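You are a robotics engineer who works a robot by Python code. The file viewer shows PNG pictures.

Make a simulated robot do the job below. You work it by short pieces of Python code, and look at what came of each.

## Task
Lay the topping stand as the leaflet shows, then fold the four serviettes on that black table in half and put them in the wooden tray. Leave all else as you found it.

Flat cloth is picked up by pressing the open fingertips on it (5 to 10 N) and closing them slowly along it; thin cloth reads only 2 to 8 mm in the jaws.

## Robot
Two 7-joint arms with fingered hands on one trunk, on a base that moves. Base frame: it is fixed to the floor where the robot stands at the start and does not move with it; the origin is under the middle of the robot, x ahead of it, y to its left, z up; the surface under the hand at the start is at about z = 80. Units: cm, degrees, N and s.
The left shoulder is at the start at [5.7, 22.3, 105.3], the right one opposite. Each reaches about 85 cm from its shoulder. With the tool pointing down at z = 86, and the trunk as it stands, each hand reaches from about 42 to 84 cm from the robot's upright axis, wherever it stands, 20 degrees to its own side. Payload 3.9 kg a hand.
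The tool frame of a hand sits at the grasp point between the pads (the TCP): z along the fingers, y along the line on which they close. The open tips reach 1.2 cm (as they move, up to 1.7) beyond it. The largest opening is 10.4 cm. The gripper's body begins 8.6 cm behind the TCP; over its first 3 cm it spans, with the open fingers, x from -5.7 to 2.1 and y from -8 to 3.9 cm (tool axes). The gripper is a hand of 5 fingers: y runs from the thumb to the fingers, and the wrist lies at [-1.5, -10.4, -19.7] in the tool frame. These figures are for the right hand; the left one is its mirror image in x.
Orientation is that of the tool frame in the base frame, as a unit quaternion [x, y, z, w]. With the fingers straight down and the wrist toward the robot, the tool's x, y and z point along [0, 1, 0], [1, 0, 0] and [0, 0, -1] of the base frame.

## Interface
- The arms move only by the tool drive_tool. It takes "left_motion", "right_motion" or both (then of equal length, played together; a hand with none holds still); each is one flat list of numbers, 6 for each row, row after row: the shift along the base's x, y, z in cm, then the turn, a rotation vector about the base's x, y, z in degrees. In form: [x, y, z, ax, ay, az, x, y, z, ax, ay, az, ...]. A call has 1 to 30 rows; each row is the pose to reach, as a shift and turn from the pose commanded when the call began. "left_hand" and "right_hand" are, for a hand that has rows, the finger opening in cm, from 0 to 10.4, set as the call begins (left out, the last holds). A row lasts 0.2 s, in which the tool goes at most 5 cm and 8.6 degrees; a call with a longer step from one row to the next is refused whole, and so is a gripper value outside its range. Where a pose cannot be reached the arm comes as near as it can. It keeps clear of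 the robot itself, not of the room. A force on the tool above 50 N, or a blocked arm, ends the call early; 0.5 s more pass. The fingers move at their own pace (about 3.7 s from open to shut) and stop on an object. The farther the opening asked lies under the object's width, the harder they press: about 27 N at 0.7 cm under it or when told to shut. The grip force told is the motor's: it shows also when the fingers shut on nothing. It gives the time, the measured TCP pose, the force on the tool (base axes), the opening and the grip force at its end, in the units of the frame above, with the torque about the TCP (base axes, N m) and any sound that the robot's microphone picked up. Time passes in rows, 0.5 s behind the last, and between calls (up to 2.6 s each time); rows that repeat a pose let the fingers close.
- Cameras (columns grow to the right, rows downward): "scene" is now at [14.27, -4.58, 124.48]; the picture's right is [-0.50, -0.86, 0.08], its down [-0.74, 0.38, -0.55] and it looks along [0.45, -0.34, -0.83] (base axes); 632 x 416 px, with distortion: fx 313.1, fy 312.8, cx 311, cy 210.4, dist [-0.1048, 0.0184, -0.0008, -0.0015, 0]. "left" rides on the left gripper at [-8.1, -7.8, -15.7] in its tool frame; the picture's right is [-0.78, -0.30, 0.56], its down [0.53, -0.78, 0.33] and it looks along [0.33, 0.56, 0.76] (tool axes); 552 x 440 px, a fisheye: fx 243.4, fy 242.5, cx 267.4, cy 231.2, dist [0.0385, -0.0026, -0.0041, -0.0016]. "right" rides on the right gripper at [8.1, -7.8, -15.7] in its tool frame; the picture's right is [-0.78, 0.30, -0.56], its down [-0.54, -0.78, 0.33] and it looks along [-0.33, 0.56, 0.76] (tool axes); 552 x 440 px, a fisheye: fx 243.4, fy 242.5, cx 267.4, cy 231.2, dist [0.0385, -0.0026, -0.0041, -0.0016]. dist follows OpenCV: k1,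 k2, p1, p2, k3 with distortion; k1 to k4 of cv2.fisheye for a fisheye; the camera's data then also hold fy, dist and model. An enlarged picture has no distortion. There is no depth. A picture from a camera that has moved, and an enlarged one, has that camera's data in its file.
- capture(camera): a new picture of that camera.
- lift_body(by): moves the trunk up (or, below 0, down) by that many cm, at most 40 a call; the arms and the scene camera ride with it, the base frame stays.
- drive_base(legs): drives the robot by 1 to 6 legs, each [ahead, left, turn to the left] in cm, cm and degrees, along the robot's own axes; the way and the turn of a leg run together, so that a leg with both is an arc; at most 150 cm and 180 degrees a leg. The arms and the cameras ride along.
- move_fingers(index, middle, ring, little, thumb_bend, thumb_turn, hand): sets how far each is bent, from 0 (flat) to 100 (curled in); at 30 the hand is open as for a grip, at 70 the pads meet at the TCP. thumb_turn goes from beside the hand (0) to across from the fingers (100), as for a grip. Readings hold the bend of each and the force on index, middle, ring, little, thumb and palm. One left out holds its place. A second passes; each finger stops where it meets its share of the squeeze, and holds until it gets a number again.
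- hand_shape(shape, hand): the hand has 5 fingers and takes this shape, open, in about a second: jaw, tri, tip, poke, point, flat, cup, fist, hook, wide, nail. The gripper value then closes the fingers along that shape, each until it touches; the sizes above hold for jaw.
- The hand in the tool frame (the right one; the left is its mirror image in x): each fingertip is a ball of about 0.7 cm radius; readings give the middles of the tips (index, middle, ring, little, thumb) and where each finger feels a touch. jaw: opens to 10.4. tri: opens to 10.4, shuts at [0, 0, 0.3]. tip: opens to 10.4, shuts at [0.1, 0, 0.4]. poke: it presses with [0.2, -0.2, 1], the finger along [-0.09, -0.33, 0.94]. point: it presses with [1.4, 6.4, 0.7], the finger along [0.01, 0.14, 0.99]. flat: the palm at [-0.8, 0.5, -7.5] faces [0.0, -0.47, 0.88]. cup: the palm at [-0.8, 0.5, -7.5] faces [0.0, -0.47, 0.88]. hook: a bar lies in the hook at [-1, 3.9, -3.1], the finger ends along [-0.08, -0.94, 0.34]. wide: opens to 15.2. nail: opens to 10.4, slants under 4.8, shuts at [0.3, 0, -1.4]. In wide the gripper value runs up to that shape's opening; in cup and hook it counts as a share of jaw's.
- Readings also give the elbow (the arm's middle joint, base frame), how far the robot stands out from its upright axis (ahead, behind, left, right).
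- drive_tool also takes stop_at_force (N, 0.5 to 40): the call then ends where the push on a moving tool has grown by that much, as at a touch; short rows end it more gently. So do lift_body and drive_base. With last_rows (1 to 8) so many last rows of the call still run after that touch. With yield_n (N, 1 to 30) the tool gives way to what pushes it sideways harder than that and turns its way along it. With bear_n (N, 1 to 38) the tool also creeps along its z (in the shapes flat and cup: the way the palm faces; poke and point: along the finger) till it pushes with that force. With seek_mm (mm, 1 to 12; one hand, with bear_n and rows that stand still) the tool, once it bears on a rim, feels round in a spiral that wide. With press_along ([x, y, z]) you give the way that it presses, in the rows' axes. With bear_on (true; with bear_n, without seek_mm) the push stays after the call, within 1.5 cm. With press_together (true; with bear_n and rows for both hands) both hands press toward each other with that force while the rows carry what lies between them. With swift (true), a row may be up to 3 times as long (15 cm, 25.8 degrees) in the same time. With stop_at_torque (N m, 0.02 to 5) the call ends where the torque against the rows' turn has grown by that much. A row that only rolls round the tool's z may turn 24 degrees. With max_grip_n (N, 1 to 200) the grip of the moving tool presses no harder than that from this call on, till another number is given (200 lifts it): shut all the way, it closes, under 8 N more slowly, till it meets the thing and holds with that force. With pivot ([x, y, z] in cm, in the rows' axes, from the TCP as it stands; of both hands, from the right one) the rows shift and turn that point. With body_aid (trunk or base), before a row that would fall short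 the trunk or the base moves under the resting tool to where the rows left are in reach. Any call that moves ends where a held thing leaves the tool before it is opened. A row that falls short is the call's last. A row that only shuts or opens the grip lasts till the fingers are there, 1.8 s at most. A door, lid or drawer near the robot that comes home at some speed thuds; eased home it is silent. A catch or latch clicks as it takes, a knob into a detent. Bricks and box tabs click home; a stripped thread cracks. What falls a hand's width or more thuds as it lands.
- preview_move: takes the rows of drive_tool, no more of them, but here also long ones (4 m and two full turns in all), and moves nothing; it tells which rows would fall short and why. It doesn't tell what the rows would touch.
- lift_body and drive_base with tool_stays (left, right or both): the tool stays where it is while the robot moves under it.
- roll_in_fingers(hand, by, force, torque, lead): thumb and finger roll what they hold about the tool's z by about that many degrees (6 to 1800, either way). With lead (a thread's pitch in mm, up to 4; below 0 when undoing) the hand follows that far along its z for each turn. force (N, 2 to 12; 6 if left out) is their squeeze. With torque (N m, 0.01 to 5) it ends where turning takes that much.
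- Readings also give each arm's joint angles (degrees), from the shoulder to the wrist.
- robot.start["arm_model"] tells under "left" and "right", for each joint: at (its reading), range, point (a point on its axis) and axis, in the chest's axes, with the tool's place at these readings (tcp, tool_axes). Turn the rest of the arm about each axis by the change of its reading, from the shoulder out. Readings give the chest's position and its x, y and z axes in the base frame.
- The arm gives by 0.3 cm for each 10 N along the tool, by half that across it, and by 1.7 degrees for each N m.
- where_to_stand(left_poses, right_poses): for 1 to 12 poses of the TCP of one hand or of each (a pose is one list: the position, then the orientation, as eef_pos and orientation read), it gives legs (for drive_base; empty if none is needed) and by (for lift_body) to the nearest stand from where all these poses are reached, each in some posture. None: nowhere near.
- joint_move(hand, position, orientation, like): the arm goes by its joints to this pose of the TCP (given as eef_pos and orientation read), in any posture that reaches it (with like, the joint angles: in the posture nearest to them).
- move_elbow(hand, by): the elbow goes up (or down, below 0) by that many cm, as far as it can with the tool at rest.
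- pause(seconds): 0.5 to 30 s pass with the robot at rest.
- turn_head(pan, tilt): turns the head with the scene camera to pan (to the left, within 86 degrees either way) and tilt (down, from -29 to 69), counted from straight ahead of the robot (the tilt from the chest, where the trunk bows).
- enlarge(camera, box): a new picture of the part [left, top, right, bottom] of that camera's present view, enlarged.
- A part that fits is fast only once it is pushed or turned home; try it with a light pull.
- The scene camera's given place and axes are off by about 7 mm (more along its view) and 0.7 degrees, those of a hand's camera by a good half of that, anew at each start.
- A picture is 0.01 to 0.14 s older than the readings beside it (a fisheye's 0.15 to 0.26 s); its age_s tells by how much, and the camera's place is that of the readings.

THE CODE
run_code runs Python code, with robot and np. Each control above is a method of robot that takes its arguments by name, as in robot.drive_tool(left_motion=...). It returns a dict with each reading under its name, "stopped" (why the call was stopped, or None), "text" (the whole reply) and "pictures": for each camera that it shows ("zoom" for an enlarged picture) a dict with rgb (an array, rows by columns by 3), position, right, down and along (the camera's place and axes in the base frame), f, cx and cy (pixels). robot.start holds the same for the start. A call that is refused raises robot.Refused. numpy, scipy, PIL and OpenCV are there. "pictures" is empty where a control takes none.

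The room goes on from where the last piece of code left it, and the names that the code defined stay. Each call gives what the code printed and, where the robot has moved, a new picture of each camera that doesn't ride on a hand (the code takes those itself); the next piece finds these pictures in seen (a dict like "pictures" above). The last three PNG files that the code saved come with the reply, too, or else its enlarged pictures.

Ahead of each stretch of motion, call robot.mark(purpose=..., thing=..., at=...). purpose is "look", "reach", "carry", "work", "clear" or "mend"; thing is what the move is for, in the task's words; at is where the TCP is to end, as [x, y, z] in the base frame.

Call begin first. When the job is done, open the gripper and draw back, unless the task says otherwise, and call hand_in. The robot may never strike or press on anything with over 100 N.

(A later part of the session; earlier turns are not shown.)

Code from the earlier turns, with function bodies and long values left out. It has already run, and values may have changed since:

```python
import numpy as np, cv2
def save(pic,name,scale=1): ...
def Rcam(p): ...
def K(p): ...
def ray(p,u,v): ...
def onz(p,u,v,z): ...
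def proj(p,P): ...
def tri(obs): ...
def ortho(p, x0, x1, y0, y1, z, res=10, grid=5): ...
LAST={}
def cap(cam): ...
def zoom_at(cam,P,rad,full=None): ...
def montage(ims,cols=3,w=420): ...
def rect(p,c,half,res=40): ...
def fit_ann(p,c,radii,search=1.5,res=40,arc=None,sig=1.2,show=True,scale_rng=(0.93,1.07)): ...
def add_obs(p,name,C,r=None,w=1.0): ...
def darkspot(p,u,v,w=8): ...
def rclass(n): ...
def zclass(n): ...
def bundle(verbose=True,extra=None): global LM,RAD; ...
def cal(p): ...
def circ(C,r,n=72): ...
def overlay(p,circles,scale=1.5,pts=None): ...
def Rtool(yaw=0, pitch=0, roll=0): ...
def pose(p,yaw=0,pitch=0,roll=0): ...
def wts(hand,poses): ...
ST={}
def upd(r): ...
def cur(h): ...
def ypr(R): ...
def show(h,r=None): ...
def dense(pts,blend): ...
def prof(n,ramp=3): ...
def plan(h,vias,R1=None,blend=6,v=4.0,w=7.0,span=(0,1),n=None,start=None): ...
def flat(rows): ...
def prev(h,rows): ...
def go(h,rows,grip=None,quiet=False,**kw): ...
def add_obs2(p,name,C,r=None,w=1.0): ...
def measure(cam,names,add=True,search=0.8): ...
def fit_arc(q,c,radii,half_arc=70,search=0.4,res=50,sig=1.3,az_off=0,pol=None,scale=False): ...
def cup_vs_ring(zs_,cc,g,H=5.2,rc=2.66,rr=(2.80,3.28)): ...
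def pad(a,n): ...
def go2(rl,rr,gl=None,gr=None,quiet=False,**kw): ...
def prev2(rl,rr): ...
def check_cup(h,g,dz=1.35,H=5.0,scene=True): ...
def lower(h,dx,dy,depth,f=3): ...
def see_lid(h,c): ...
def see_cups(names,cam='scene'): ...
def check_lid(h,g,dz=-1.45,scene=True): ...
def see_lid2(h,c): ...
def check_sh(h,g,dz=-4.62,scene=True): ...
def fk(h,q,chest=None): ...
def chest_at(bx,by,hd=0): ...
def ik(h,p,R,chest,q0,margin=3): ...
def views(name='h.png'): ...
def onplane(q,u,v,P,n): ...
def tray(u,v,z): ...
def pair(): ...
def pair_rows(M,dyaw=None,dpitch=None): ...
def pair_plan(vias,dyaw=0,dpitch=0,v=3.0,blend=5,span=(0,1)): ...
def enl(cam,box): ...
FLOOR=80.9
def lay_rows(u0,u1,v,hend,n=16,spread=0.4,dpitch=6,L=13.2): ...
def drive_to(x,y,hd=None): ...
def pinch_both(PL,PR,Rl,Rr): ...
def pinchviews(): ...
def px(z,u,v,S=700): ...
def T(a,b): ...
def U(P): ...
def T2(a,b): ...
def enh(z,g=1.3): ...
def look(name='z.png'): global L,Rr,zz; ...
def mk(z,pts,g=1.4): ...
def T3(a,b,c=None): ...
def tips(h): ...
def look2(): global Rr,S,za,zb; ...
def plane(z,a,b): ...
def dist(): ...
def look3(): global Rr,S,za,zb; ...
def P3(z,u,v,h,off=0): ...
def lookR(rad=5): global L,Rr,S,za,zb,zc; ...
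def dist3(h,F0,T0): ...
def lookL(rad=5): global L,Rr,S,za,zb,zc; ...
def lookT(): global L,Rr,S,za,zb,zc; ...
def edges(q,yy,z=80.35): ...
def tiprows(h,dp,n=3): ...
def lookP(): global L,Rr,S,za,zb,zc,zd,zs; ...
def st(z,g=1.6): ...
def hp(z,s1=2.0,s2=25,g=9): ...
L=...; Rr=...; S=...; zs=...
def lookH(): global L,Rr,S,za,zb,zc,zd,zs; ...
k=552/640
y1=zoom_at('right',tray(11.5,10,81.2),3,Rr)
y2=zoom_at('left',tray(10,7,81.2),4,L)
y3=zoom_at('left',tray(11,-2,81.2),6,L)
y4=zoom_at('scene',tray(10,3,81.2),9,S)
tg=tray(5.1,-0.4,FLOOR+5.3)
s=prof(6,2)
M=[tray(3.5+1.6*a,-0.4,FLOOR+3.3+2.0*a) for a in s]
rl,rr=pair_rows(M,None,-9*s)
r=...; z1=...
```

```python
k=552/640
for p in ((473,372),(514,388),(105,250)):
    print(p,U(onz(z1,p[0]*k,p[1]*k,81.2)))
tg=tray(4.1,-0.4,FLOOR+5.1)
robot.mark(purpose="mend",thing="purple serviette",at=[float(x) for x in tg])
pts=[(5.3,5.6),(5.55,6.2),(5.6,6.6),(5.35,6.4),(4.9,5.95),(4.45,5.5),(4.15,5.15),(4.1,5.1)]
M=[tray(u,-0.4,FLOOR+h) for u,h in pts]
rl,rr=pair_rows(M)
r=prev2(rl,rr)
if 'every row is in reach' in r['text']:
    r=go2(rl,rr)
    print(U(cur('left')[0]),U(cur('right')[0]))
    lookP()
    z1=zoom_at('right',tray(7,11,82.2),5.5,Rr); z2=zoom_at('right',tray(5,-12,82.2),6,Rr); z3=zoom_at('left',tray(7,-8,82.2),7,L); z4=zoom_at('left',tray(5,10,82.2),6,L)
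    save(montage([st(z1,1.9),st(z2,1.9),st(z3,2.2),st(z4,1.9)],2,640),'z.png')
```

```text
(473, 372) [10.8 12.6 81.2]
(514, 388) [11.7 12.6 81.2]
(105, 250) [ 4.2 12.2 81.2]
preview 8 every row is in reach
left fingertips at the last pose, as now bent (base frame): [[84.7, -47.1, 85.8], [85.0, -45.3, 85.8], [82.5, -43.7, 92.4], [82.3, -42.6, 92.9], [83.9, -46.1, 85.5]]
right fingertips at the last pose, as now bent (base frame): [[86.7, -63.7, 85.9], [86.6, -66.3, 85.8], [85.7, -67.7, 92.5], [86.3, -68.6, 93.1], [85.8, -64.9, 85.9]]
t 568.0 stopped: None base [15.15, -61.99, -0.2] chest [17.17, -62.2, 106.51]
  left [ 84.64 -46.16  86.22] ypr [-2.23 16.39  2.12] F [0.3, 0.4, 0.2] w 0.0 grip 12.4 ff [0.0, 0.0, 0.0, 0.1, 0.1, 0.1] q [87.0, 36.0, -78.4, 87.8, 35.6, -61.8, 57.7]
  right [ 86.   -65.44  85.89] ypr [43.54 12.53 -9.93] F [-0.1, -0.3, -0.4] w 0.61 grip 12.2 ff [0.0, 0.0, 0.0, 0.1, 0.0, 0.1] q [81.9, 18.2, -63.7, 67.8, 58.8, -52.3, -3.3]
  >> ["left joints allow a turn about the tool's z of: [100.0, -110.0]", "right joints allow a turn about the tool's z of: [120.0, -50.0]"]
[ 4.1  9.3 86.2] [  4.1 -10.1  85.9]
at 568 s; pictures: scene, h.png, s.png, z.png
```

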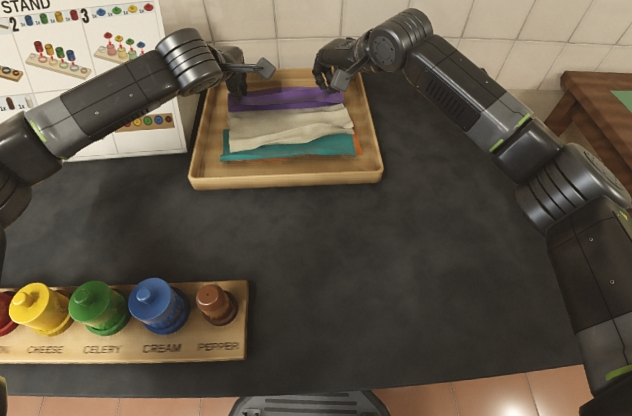

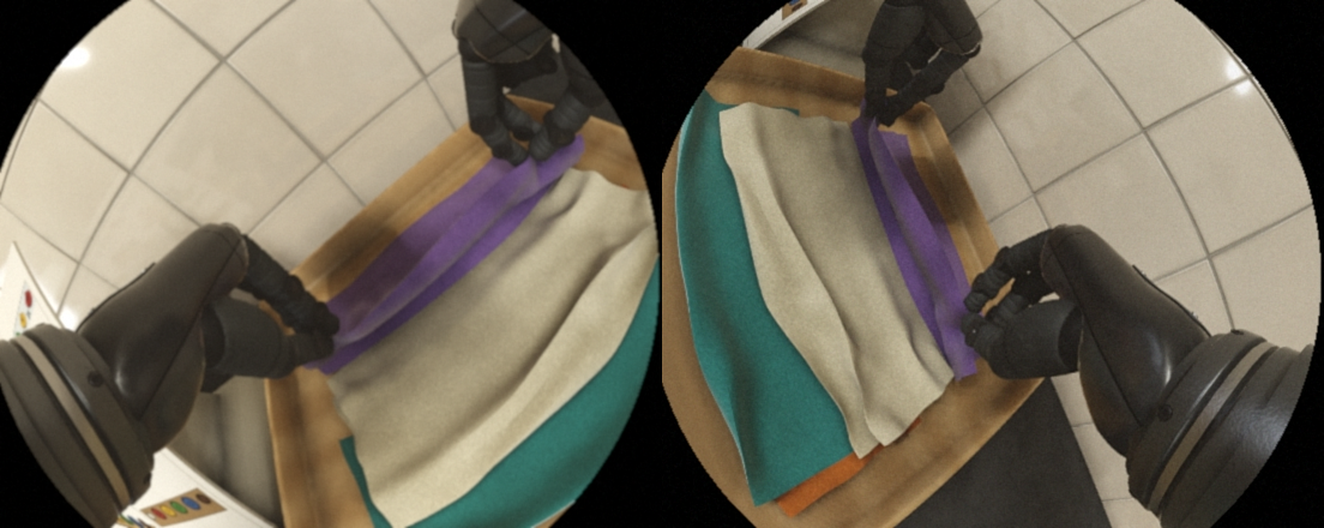

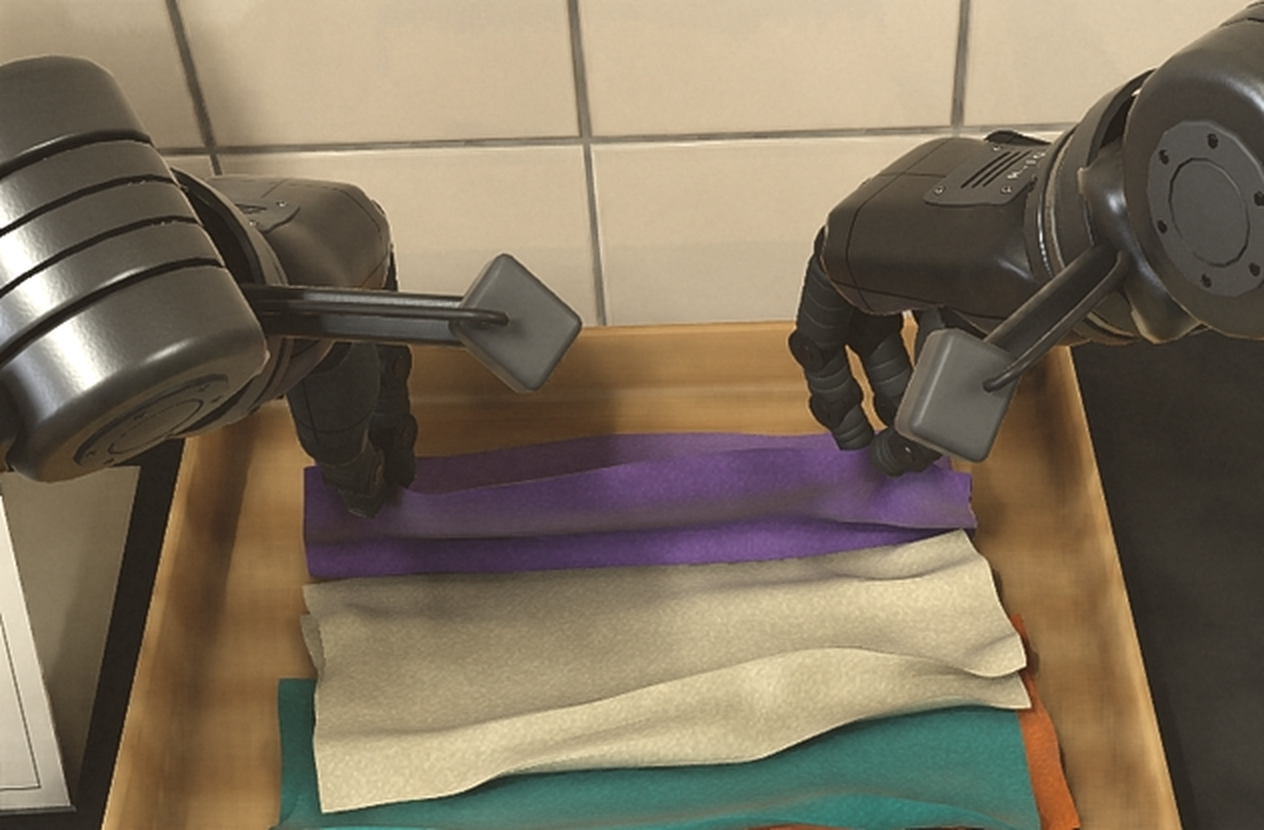

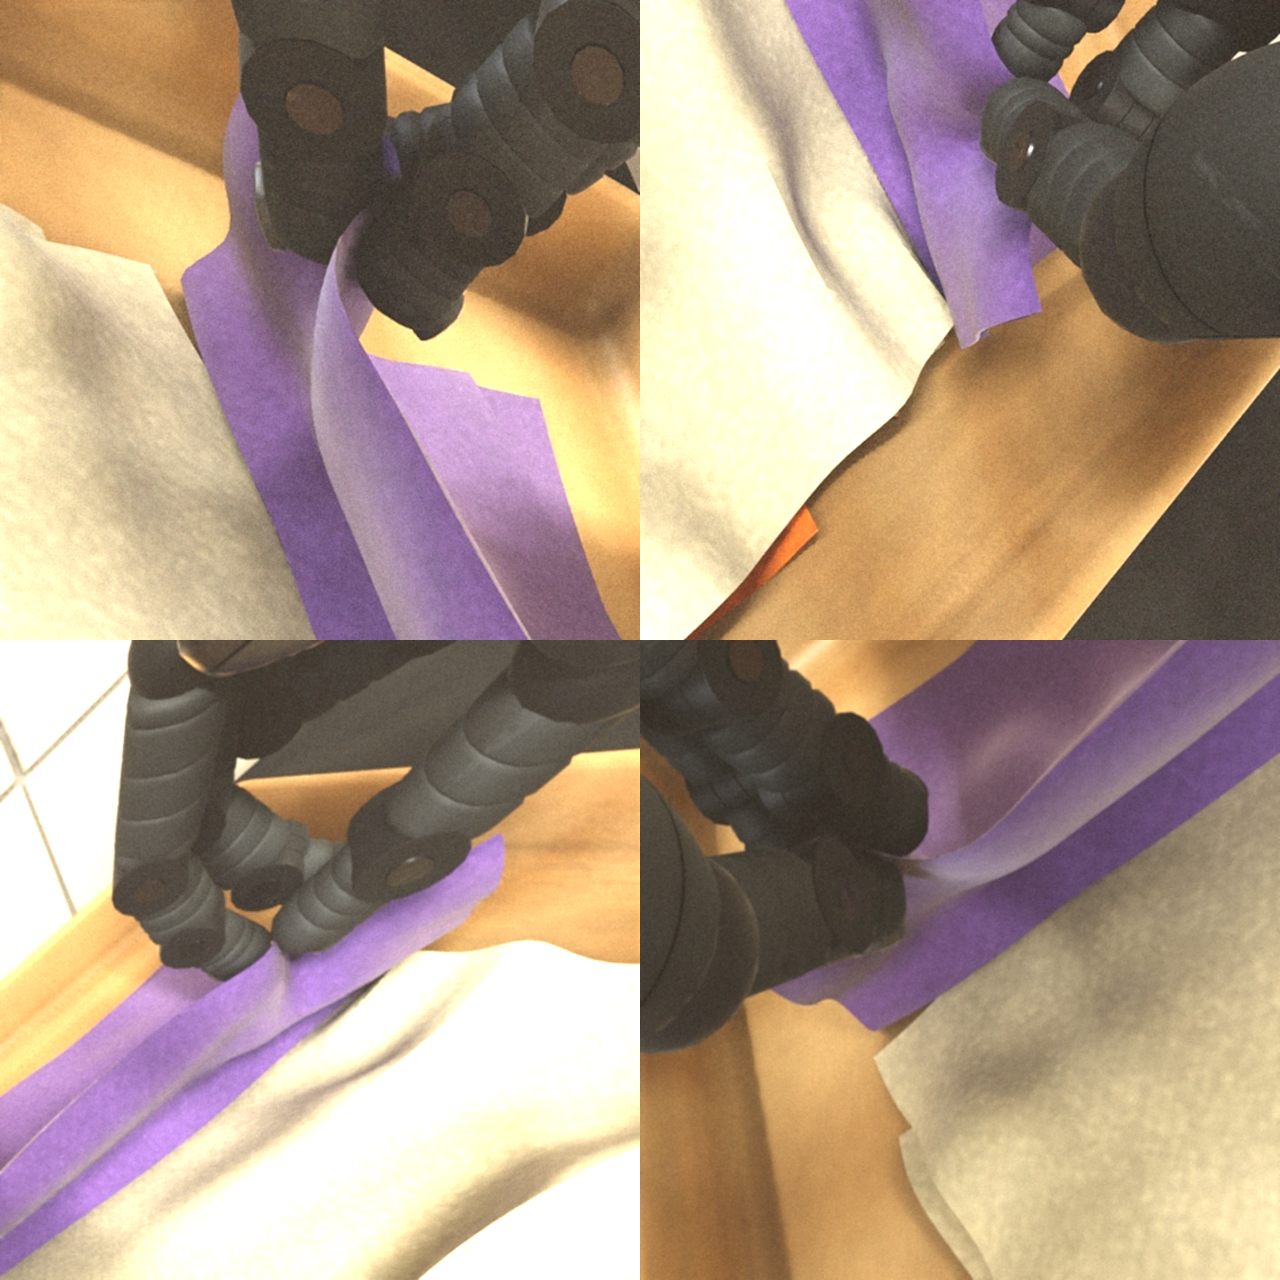

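```python
tg=tray(-1.2,-0.4,FLOOR+9.0)
robot.mark(purpose="clear",thing="purple serviette",at=[float(x) for x in tg])
pts=[(3.95,5.0),(3.55,4.75),(2.9,4.35),(2.1,4.0),(1.25,3.8),(0.45,3.9),(-0.2,4.5),(-0.7,5.7),(-1.0,7.3),(-1.2,8.6),(-1.2,9.0)]
M=[tray(u,-0.4,FLOOR+h) for u,h in pts]; s=np.clip(np.arange(1,len(M)+1)/6,0,1)
rl,rr=pair_rows(M,None,-8*s)
r=prev2(rl,rr)
if 'every row is in reach' in r['text']:
    r=go2(rl,rr,2.6,2.6)
    print(U(cur('left')[0]),U(cur('right')[0]))
    lookP()
    z1=zoom_at('right',tray(5,11,82.2),8,Rr); z2=zoom_at('right',tray(5,-11,82.2),8,Rr); z3=zoom_at('left',tray(5,-10,82.2),8,L); z4=zoom_at('left',tray(5,10,82.2),8,L)
    save(montage([st(z1,1.7),st(z2,1.7),st(z3,1.9),st(z4,1.7)],2,640),'z.png')
```

```text
preview 11 every row is in reach
left fingertips at the last pose, as now bent (base frame): [[79.3, -47.5, 89.7], [79.6, -45.7, 89.6], [78.1, -44.1, 96.4], [77.9, -42.9, 97.0], [78.5, -46.5, 89.5]]
right fingertips at the last pose, as now bent (base frame): [[81.4, -64.1, 89.6], [81.3, -66.7, 89.6], [81.3, -68.0, 96.3], [82.0, -68.9, 96.9], [80.5, -65.3, 89.8]]
t 570.9 stopped: None base [15.15, -61.99, -0.2] chest [17.18, -62.2, 106.46]
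  left [ 79.35 -46.5   90.03] ypr [-2.54  8.42  0.84] F [0.2, 0.4, -0.1] w 2.81 grip 0.1 ff [0.1, 0.1, 0.0, 0.0, 0.0, 0.0] q [93.0, 39.1, -77.5, 95.8, 48.6, -72.8, 56.3]
  right [ 80.72 -65.83  89.73] ypr [44.33  6.23 -4.73] F [0.3, -0.3, -0.1] w 2.68 grip 0.0 ff [0.1, 0.0, 0.1, 0.0, 0.0, 0.0] q [84.9, 21.4, -61.5, 77.1, 63.7, -66.0, 3.1]
  >> ["left joints allow a turn about the tool's z of: [120.0, -130.0]", "right joints allow a turn about the tool's z of: [130.0, -60.0]"]
[-1.2  9.3 90. ] [ -1.2 -10.1  89.7]
at 571 s; pictures: scene, h.png, s.png, z.png
```

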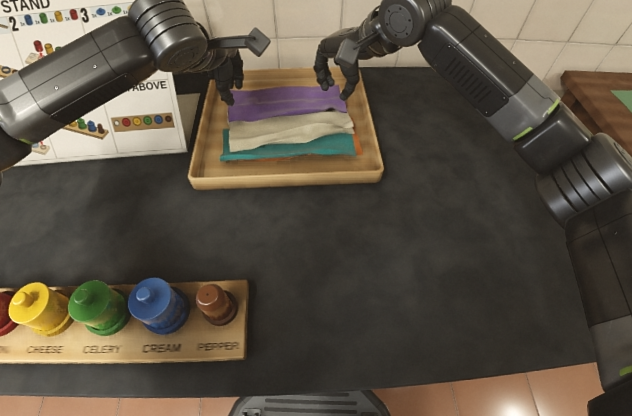

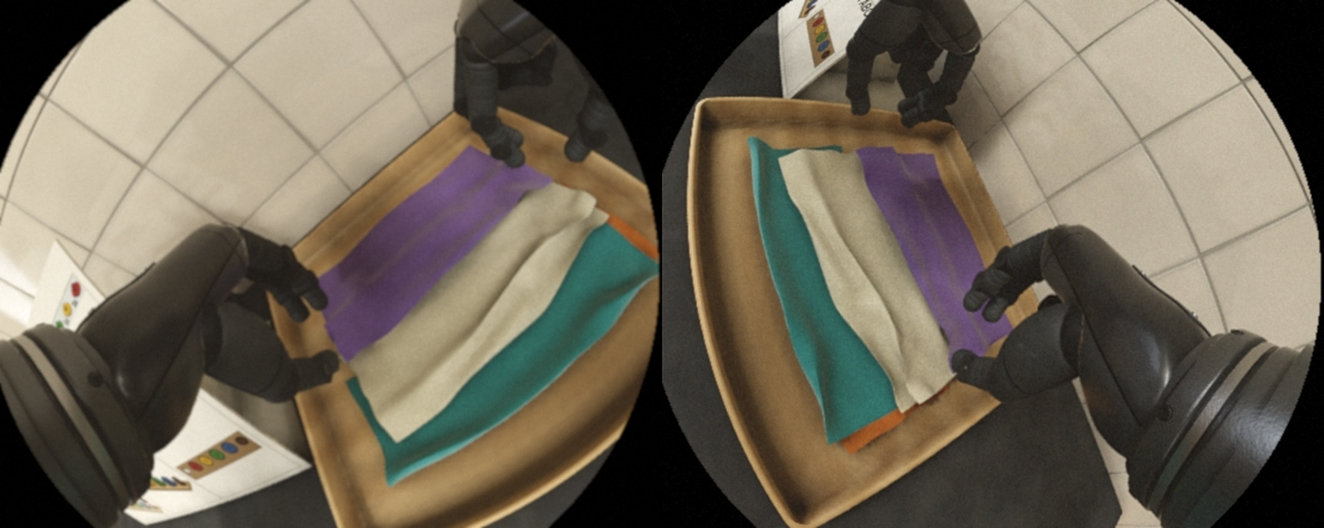

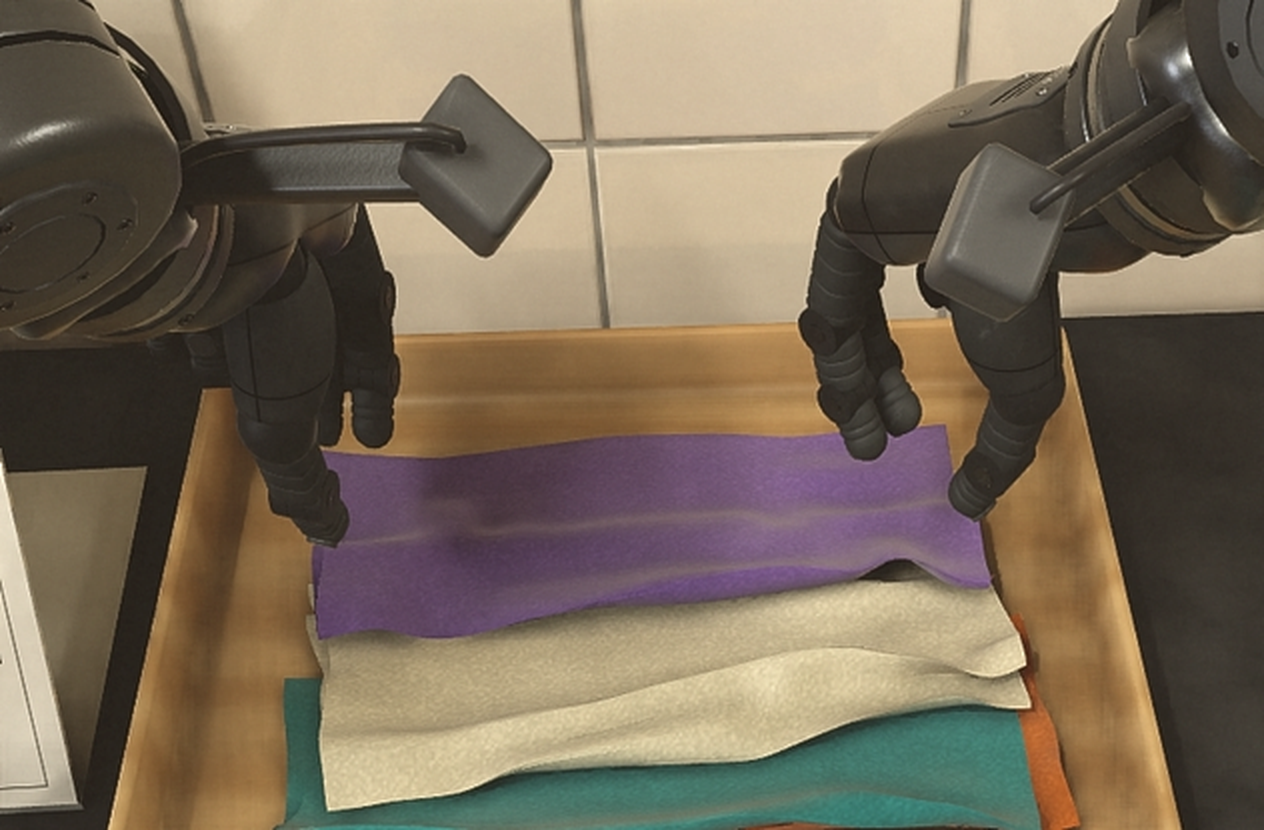

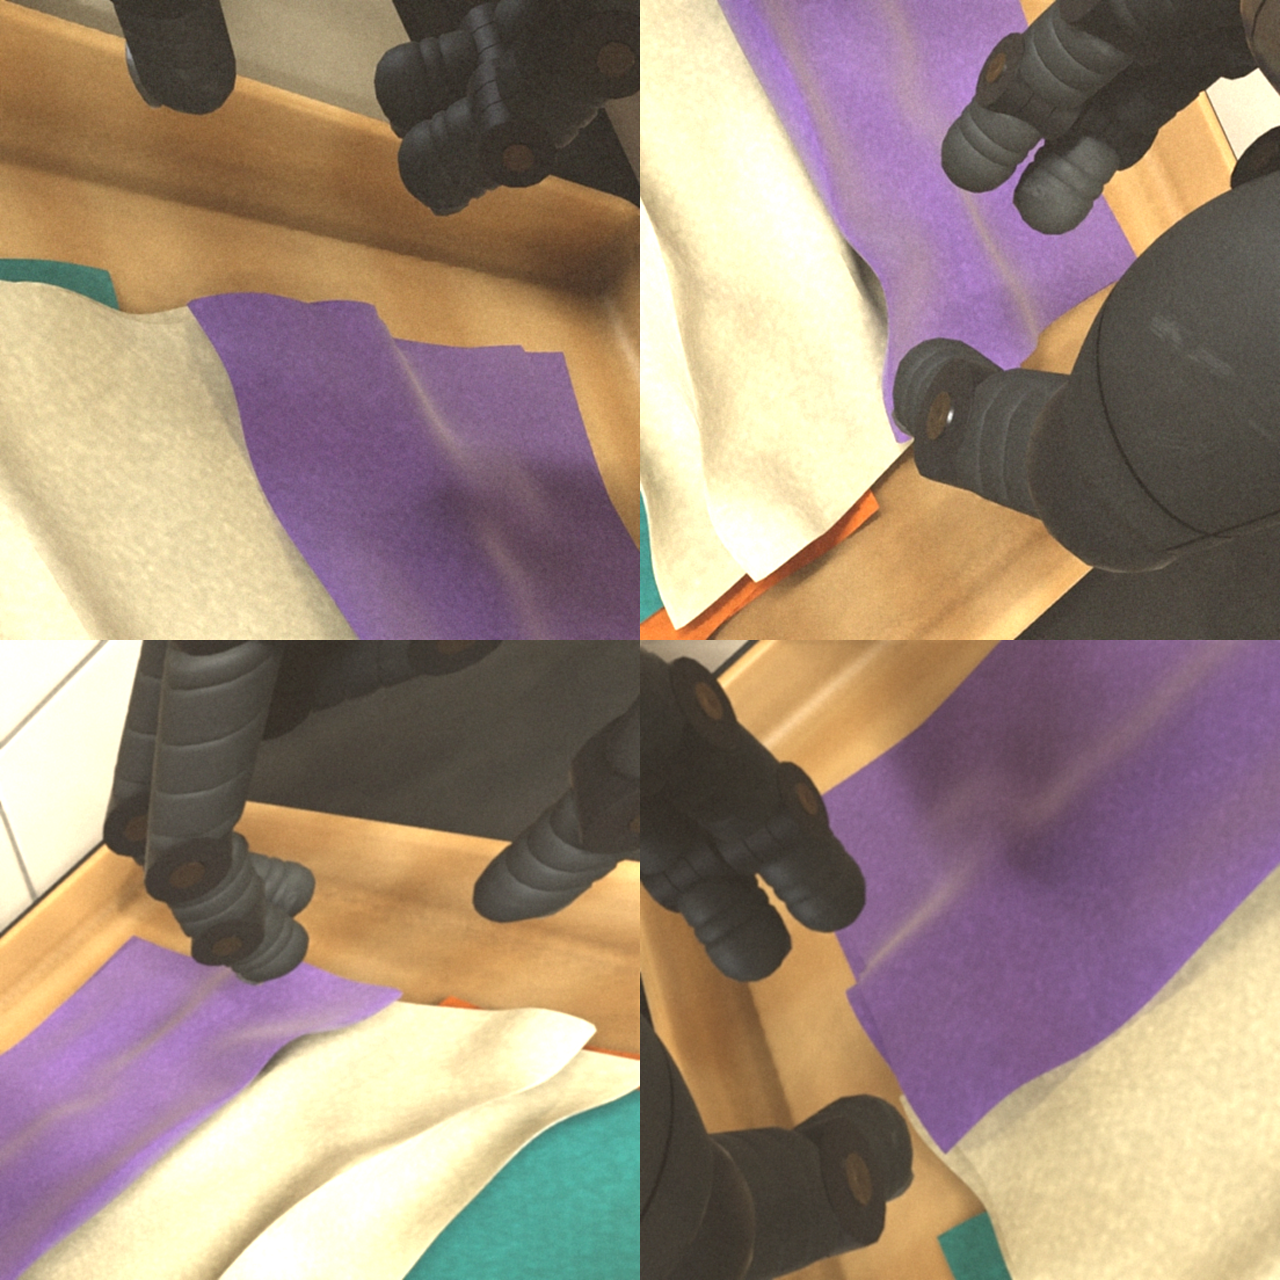

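```python
k=552/640
print('fold left',[np.round(x,1) for x in (U(tri([(zs,318/2,637/2),(z1,189*k,304*k),(z4,307*k,513*k)])[0]),)])
print('fold right',U(tri([(zs,990/2,586/2),(z3,402*k,352*k),(z2,258*k,441*k)])[0]))
print('far right',U(tri([(zs,945/2,425/2),(z3,134*k,297*k)])[0]), U(onz(zs,945/2,425/2,81.2)))
print('far left',U(onz(z1,563*k,352*k,81.2)),U(onz(z1,523*k,346*k,81.2)))
print('step left',U(tri([(z1,374*k,305*k),(z4,208*k,352*k)])[0]))
y1=zoom_at('left',tray(4.5,12,82),4,L); y2=zoom_at('scene',tray(5,-12,82),5.5,S); y3=zoom_at('left',tray(9,-12,81.5),4,L); y4=zoom_at('scene',tray(4,12,82),5.5,S)
save(montage([st(y1,2.0),st(y2,2.0),st(y3,2.2),st(y4,2.0)],2,640),'z.png')
```

```text
fold left [array([ 0.6, 12.6, 80.8])]
fold right [  0.8 -12.7  82.2]
far right [ 12.3 -12.   81.1] [ 11.2 -11.7  81.2]
far left [11.7 12.8 81.2] [10.2 12.7 81.2]
step left [ 5.6 13.2 81.3]
at 571 s; pictures: z.png
```

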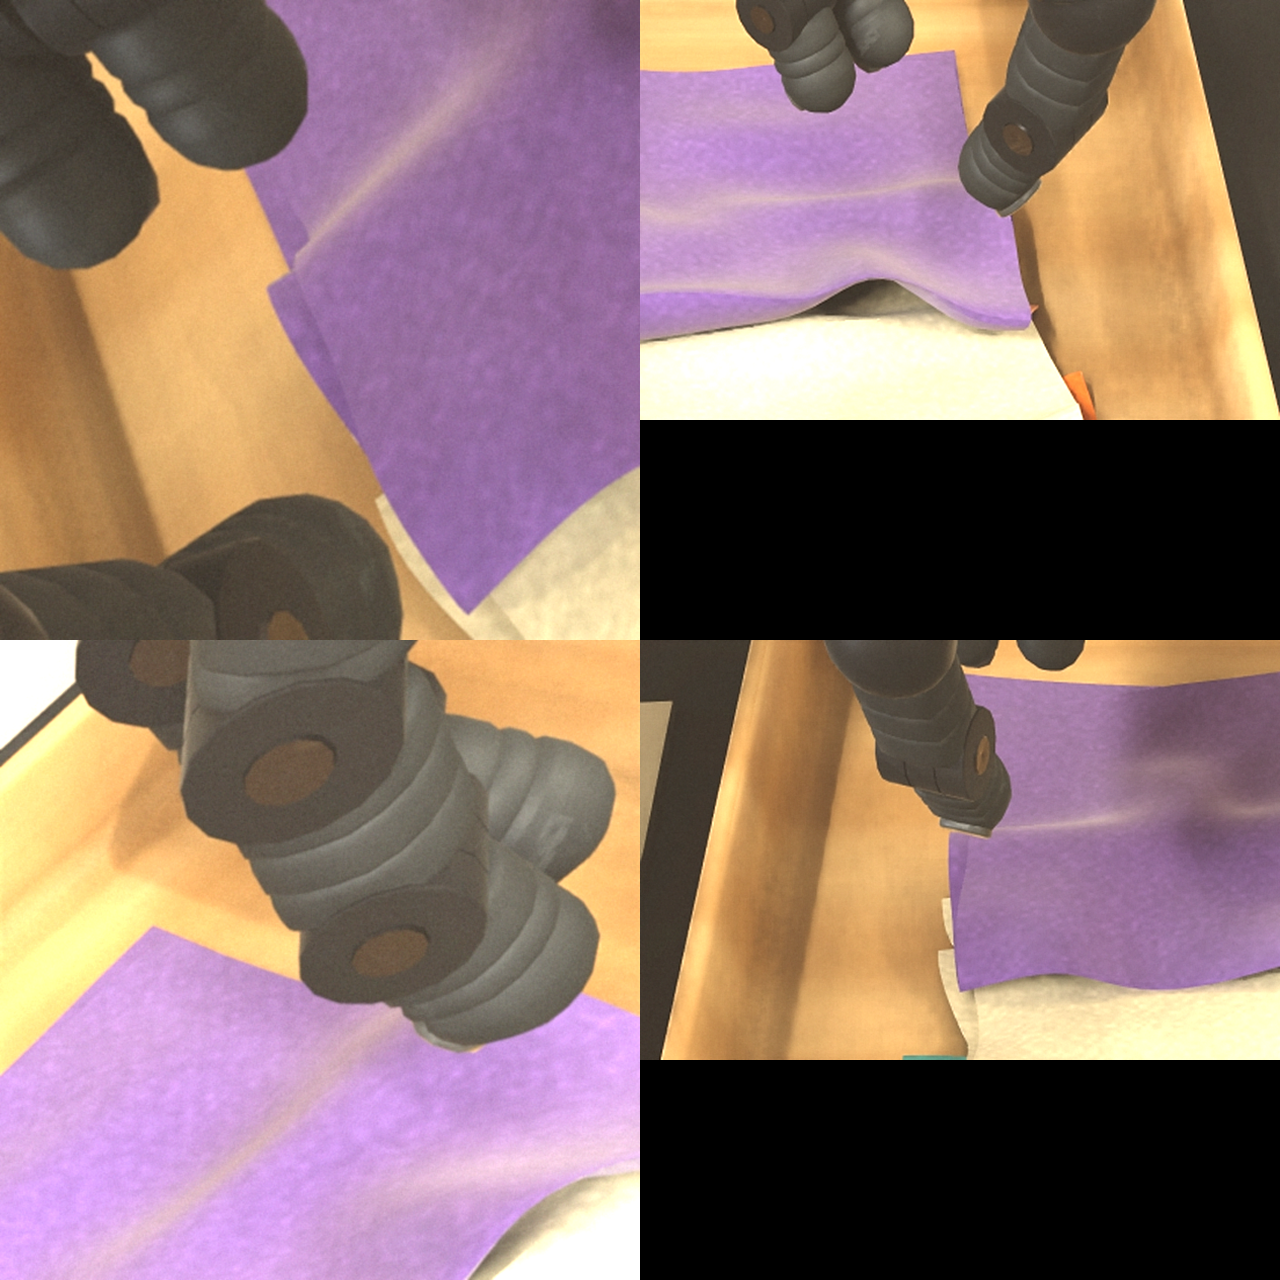

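```python
pl,Rl=cur('left'); pr,Rr_=cur('right')
tl=np.array([60,-38,103.0]); tr=np.array([60,-86,103.0])
robot.mark(purpose="clear",thing="wooden tray",at=[float(x) for x in tl])
rl=plan('left',[np.array([74,-46.5,99.0]),tl],Rtool(-5,20,0),blend=6,n=12)
rr=plan('right',[np.array([75,-69,99.0]),tr],Rtool(8,20,0),blend=6,n=12)
print(np.linalg.norm(np.diff(rl[:,:3],axis=0),axis=1).max(),np.linalg.norm(np.diff(rr[:,:3],axis=0),axis=1).max())
r=prev2(rl,rr)
if 'every row is in reach' in r['text']:
    r=go2(rl,rr,10.4,10.4)
    print(ST['left_elbow'],ST['right_elbow'])
    views(); L=cal(LAST['left']); Rr=cal(LAST['right'])
    S=cal(cap('scene')); zs=zoom_at('scene',tray(0,0,82),19,S)
    save(mk(zs,[],1.3),'s.png',2)
    z1=zoom_at('scene',np.array([39,-42,85.0]),14,S); z2=zoom_at('right',tray(0,0,82),17,Rr); z3=zoom_at('left',tray(0,0,82),17,L); z4=zoom_at('scene',np.array([76,-24,92.0]),16,S)
    save(montage([st(z2,1.3),st(z3,1.3),st(z1,1.3),st(z4,1.2)],2,640),'z.png')
```

```text
2.947822725197769 3.743986253153558
preview 12 every row is in reach
left fingertips at the last pose, as now bent (base frame): [[61.9, -39.0, 103.3], [62.1, -37.3, 103.3], [57.6, -35.3, 108.0], [57.4, -34.1, 108.5], [58.0, -37.8, 101.9]]
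right fingertips at the last pose, as now bent (base frame): [[61.9, -84.9, 103.3], [62.2, -86.6, 103.3], [57.8, -88.8, 108.0], [57.7, -90.0, 108.5], [58.2, -86.3, 102.0]]
t 574.1 stopped: None base [15.15, -61.99, -0.2] chest [16.88, -62.25, 106.58]
  left [ 59.97 -38.08 103.02] ypr [-4.71 19.87  0.33] F [0.4, 0.6, 0.3] w 9.72 grip 0.0 ff [0.0, 0.0, 0.1, 0.1, 0.0, 0.0] q [101.0, 72.8, -61.4, 138.7, 63.6, -82.0, 60.3]
  right [ 59.93 -85.98 103.05] ypr [ 7.9  19.83  0.02] F [0.1, -0.3, 0.0] w 9.65 grip 0.0 ff [0.1, 0.0, 0.1, 0.1, 0.0, 0.0] q [82.8, 67.9, -40.8, 137.6, 63.6, -85.7, 53.6]
  >> ["left joints allow a turn about the tool's z of: [230.0, -120.0]", "right joints allow a turn about the tool's z of: [110.0, -230.0]"]
[32.4, -9.3, 107.4] [33.9, -114.5, 103.7]
at 576 s; pictures: scene, h.png, s.png, z.png
```

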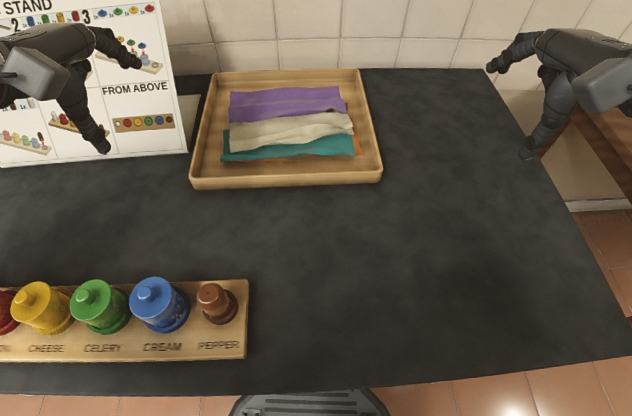

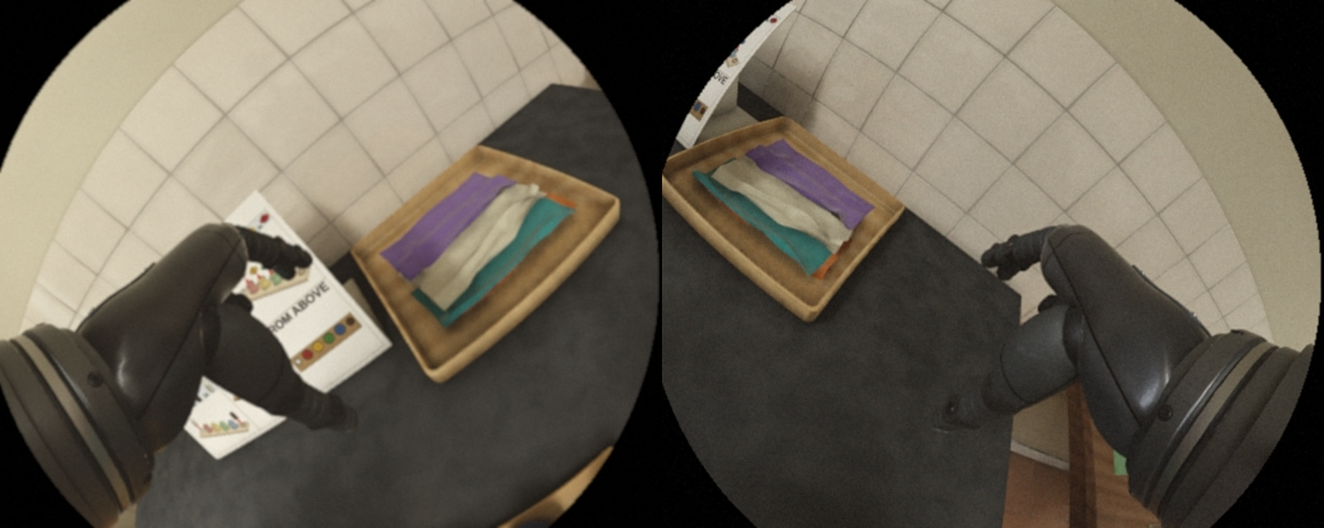

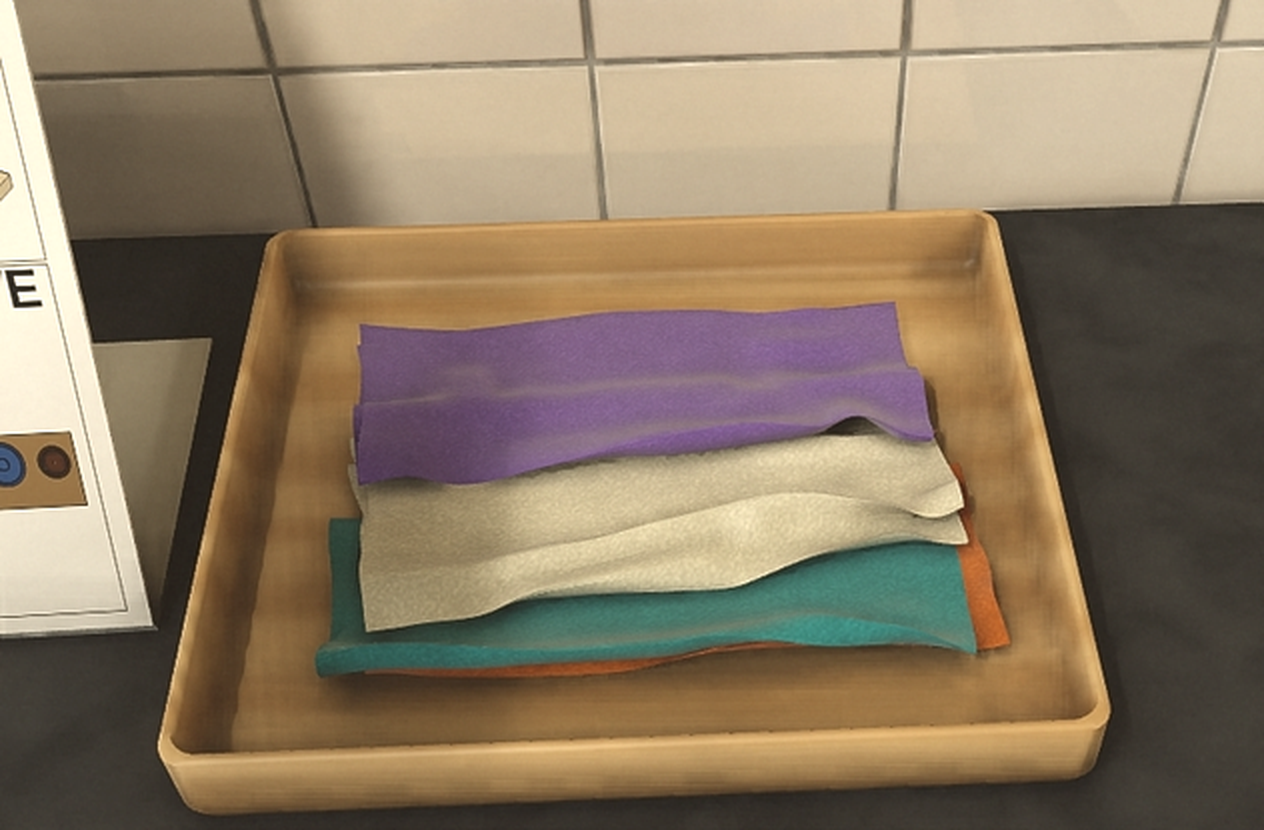

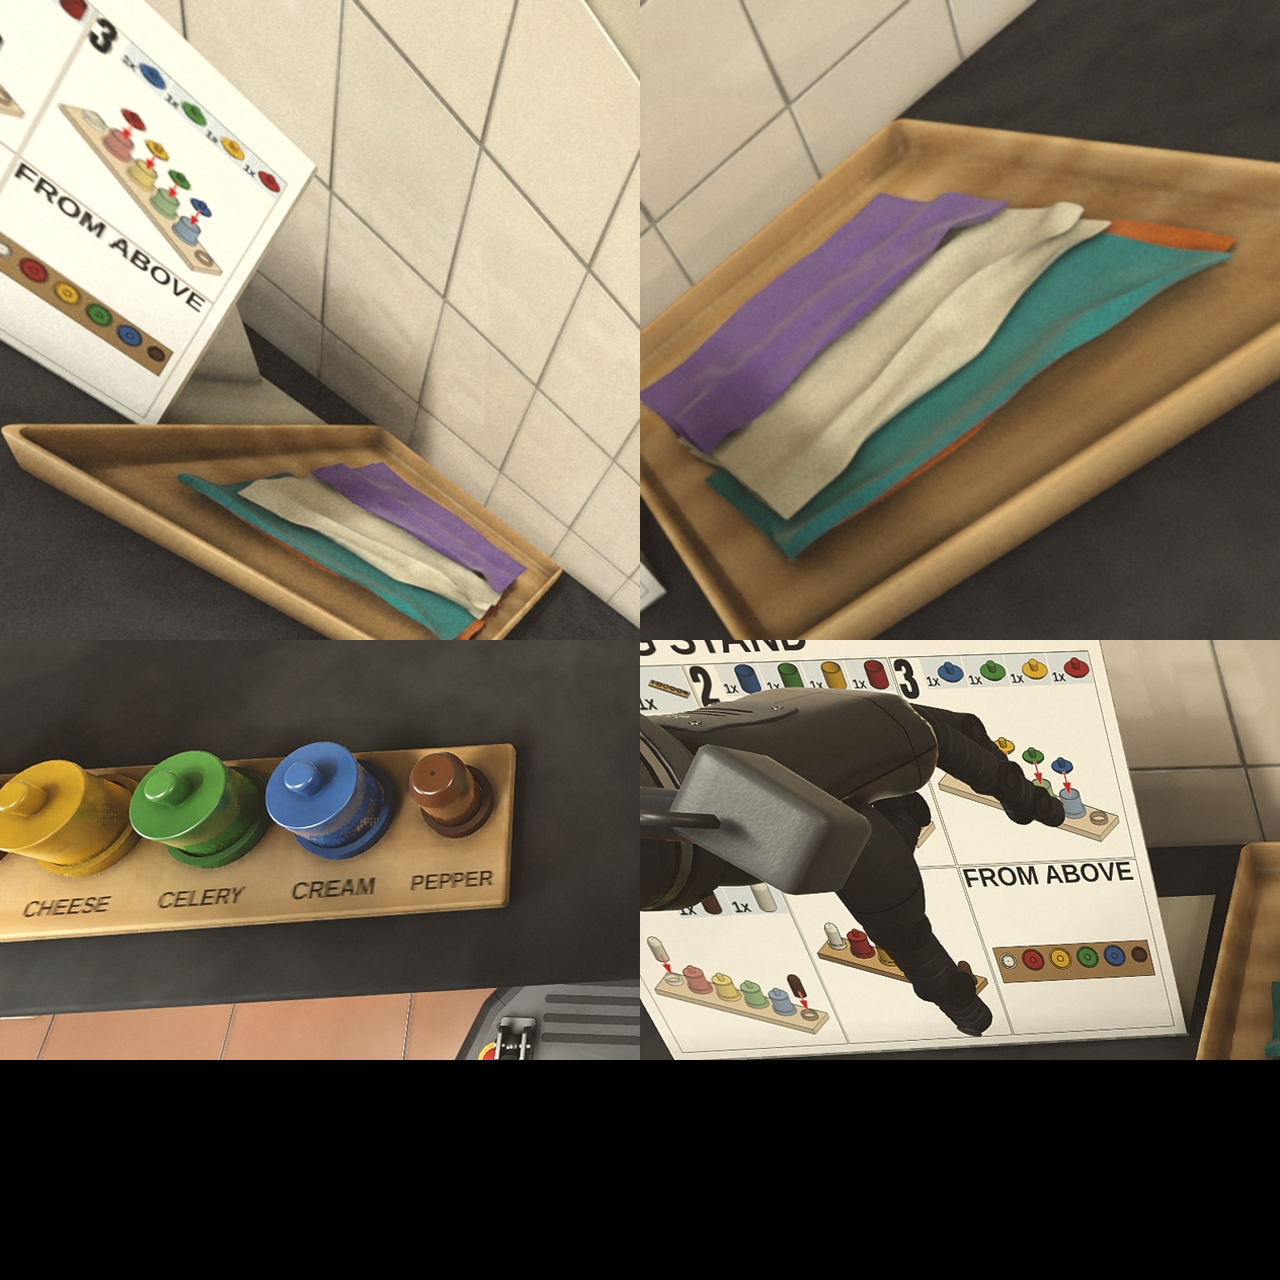

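```python
robot.mark(purpose="look",thing="topping stand",at=[60.0,-38.0,103.0])
r=upd(robot.turn_head(pan=35,tilt=52))
S=cal(cap('scene')); zs=zoom_at('scene',np.array([39,-28,84.0]),26,S)
save(mk(zs,[],1.3),'s.png',2)
```

```text
at 578 s; pictures: scene, s.png
```

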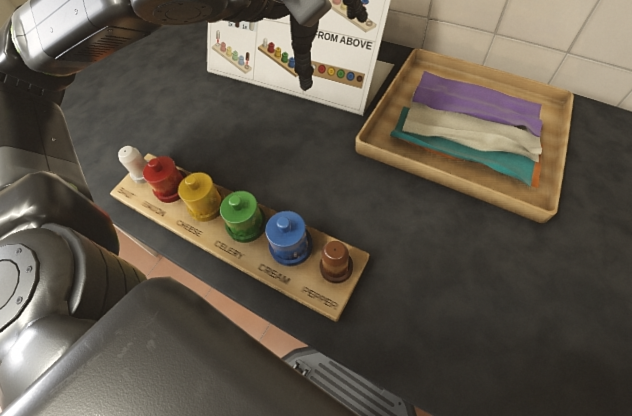

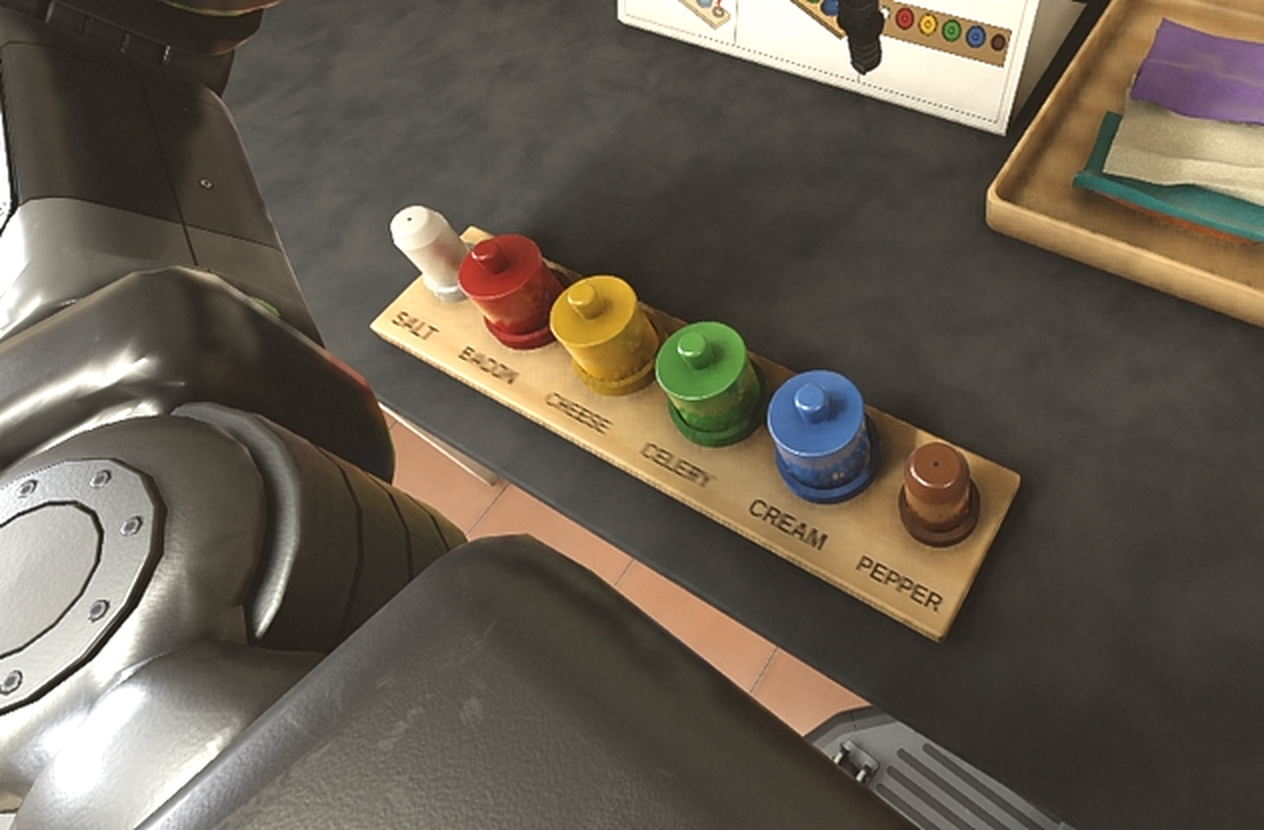

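Request:
hand_in()

```text
Handed in.
```

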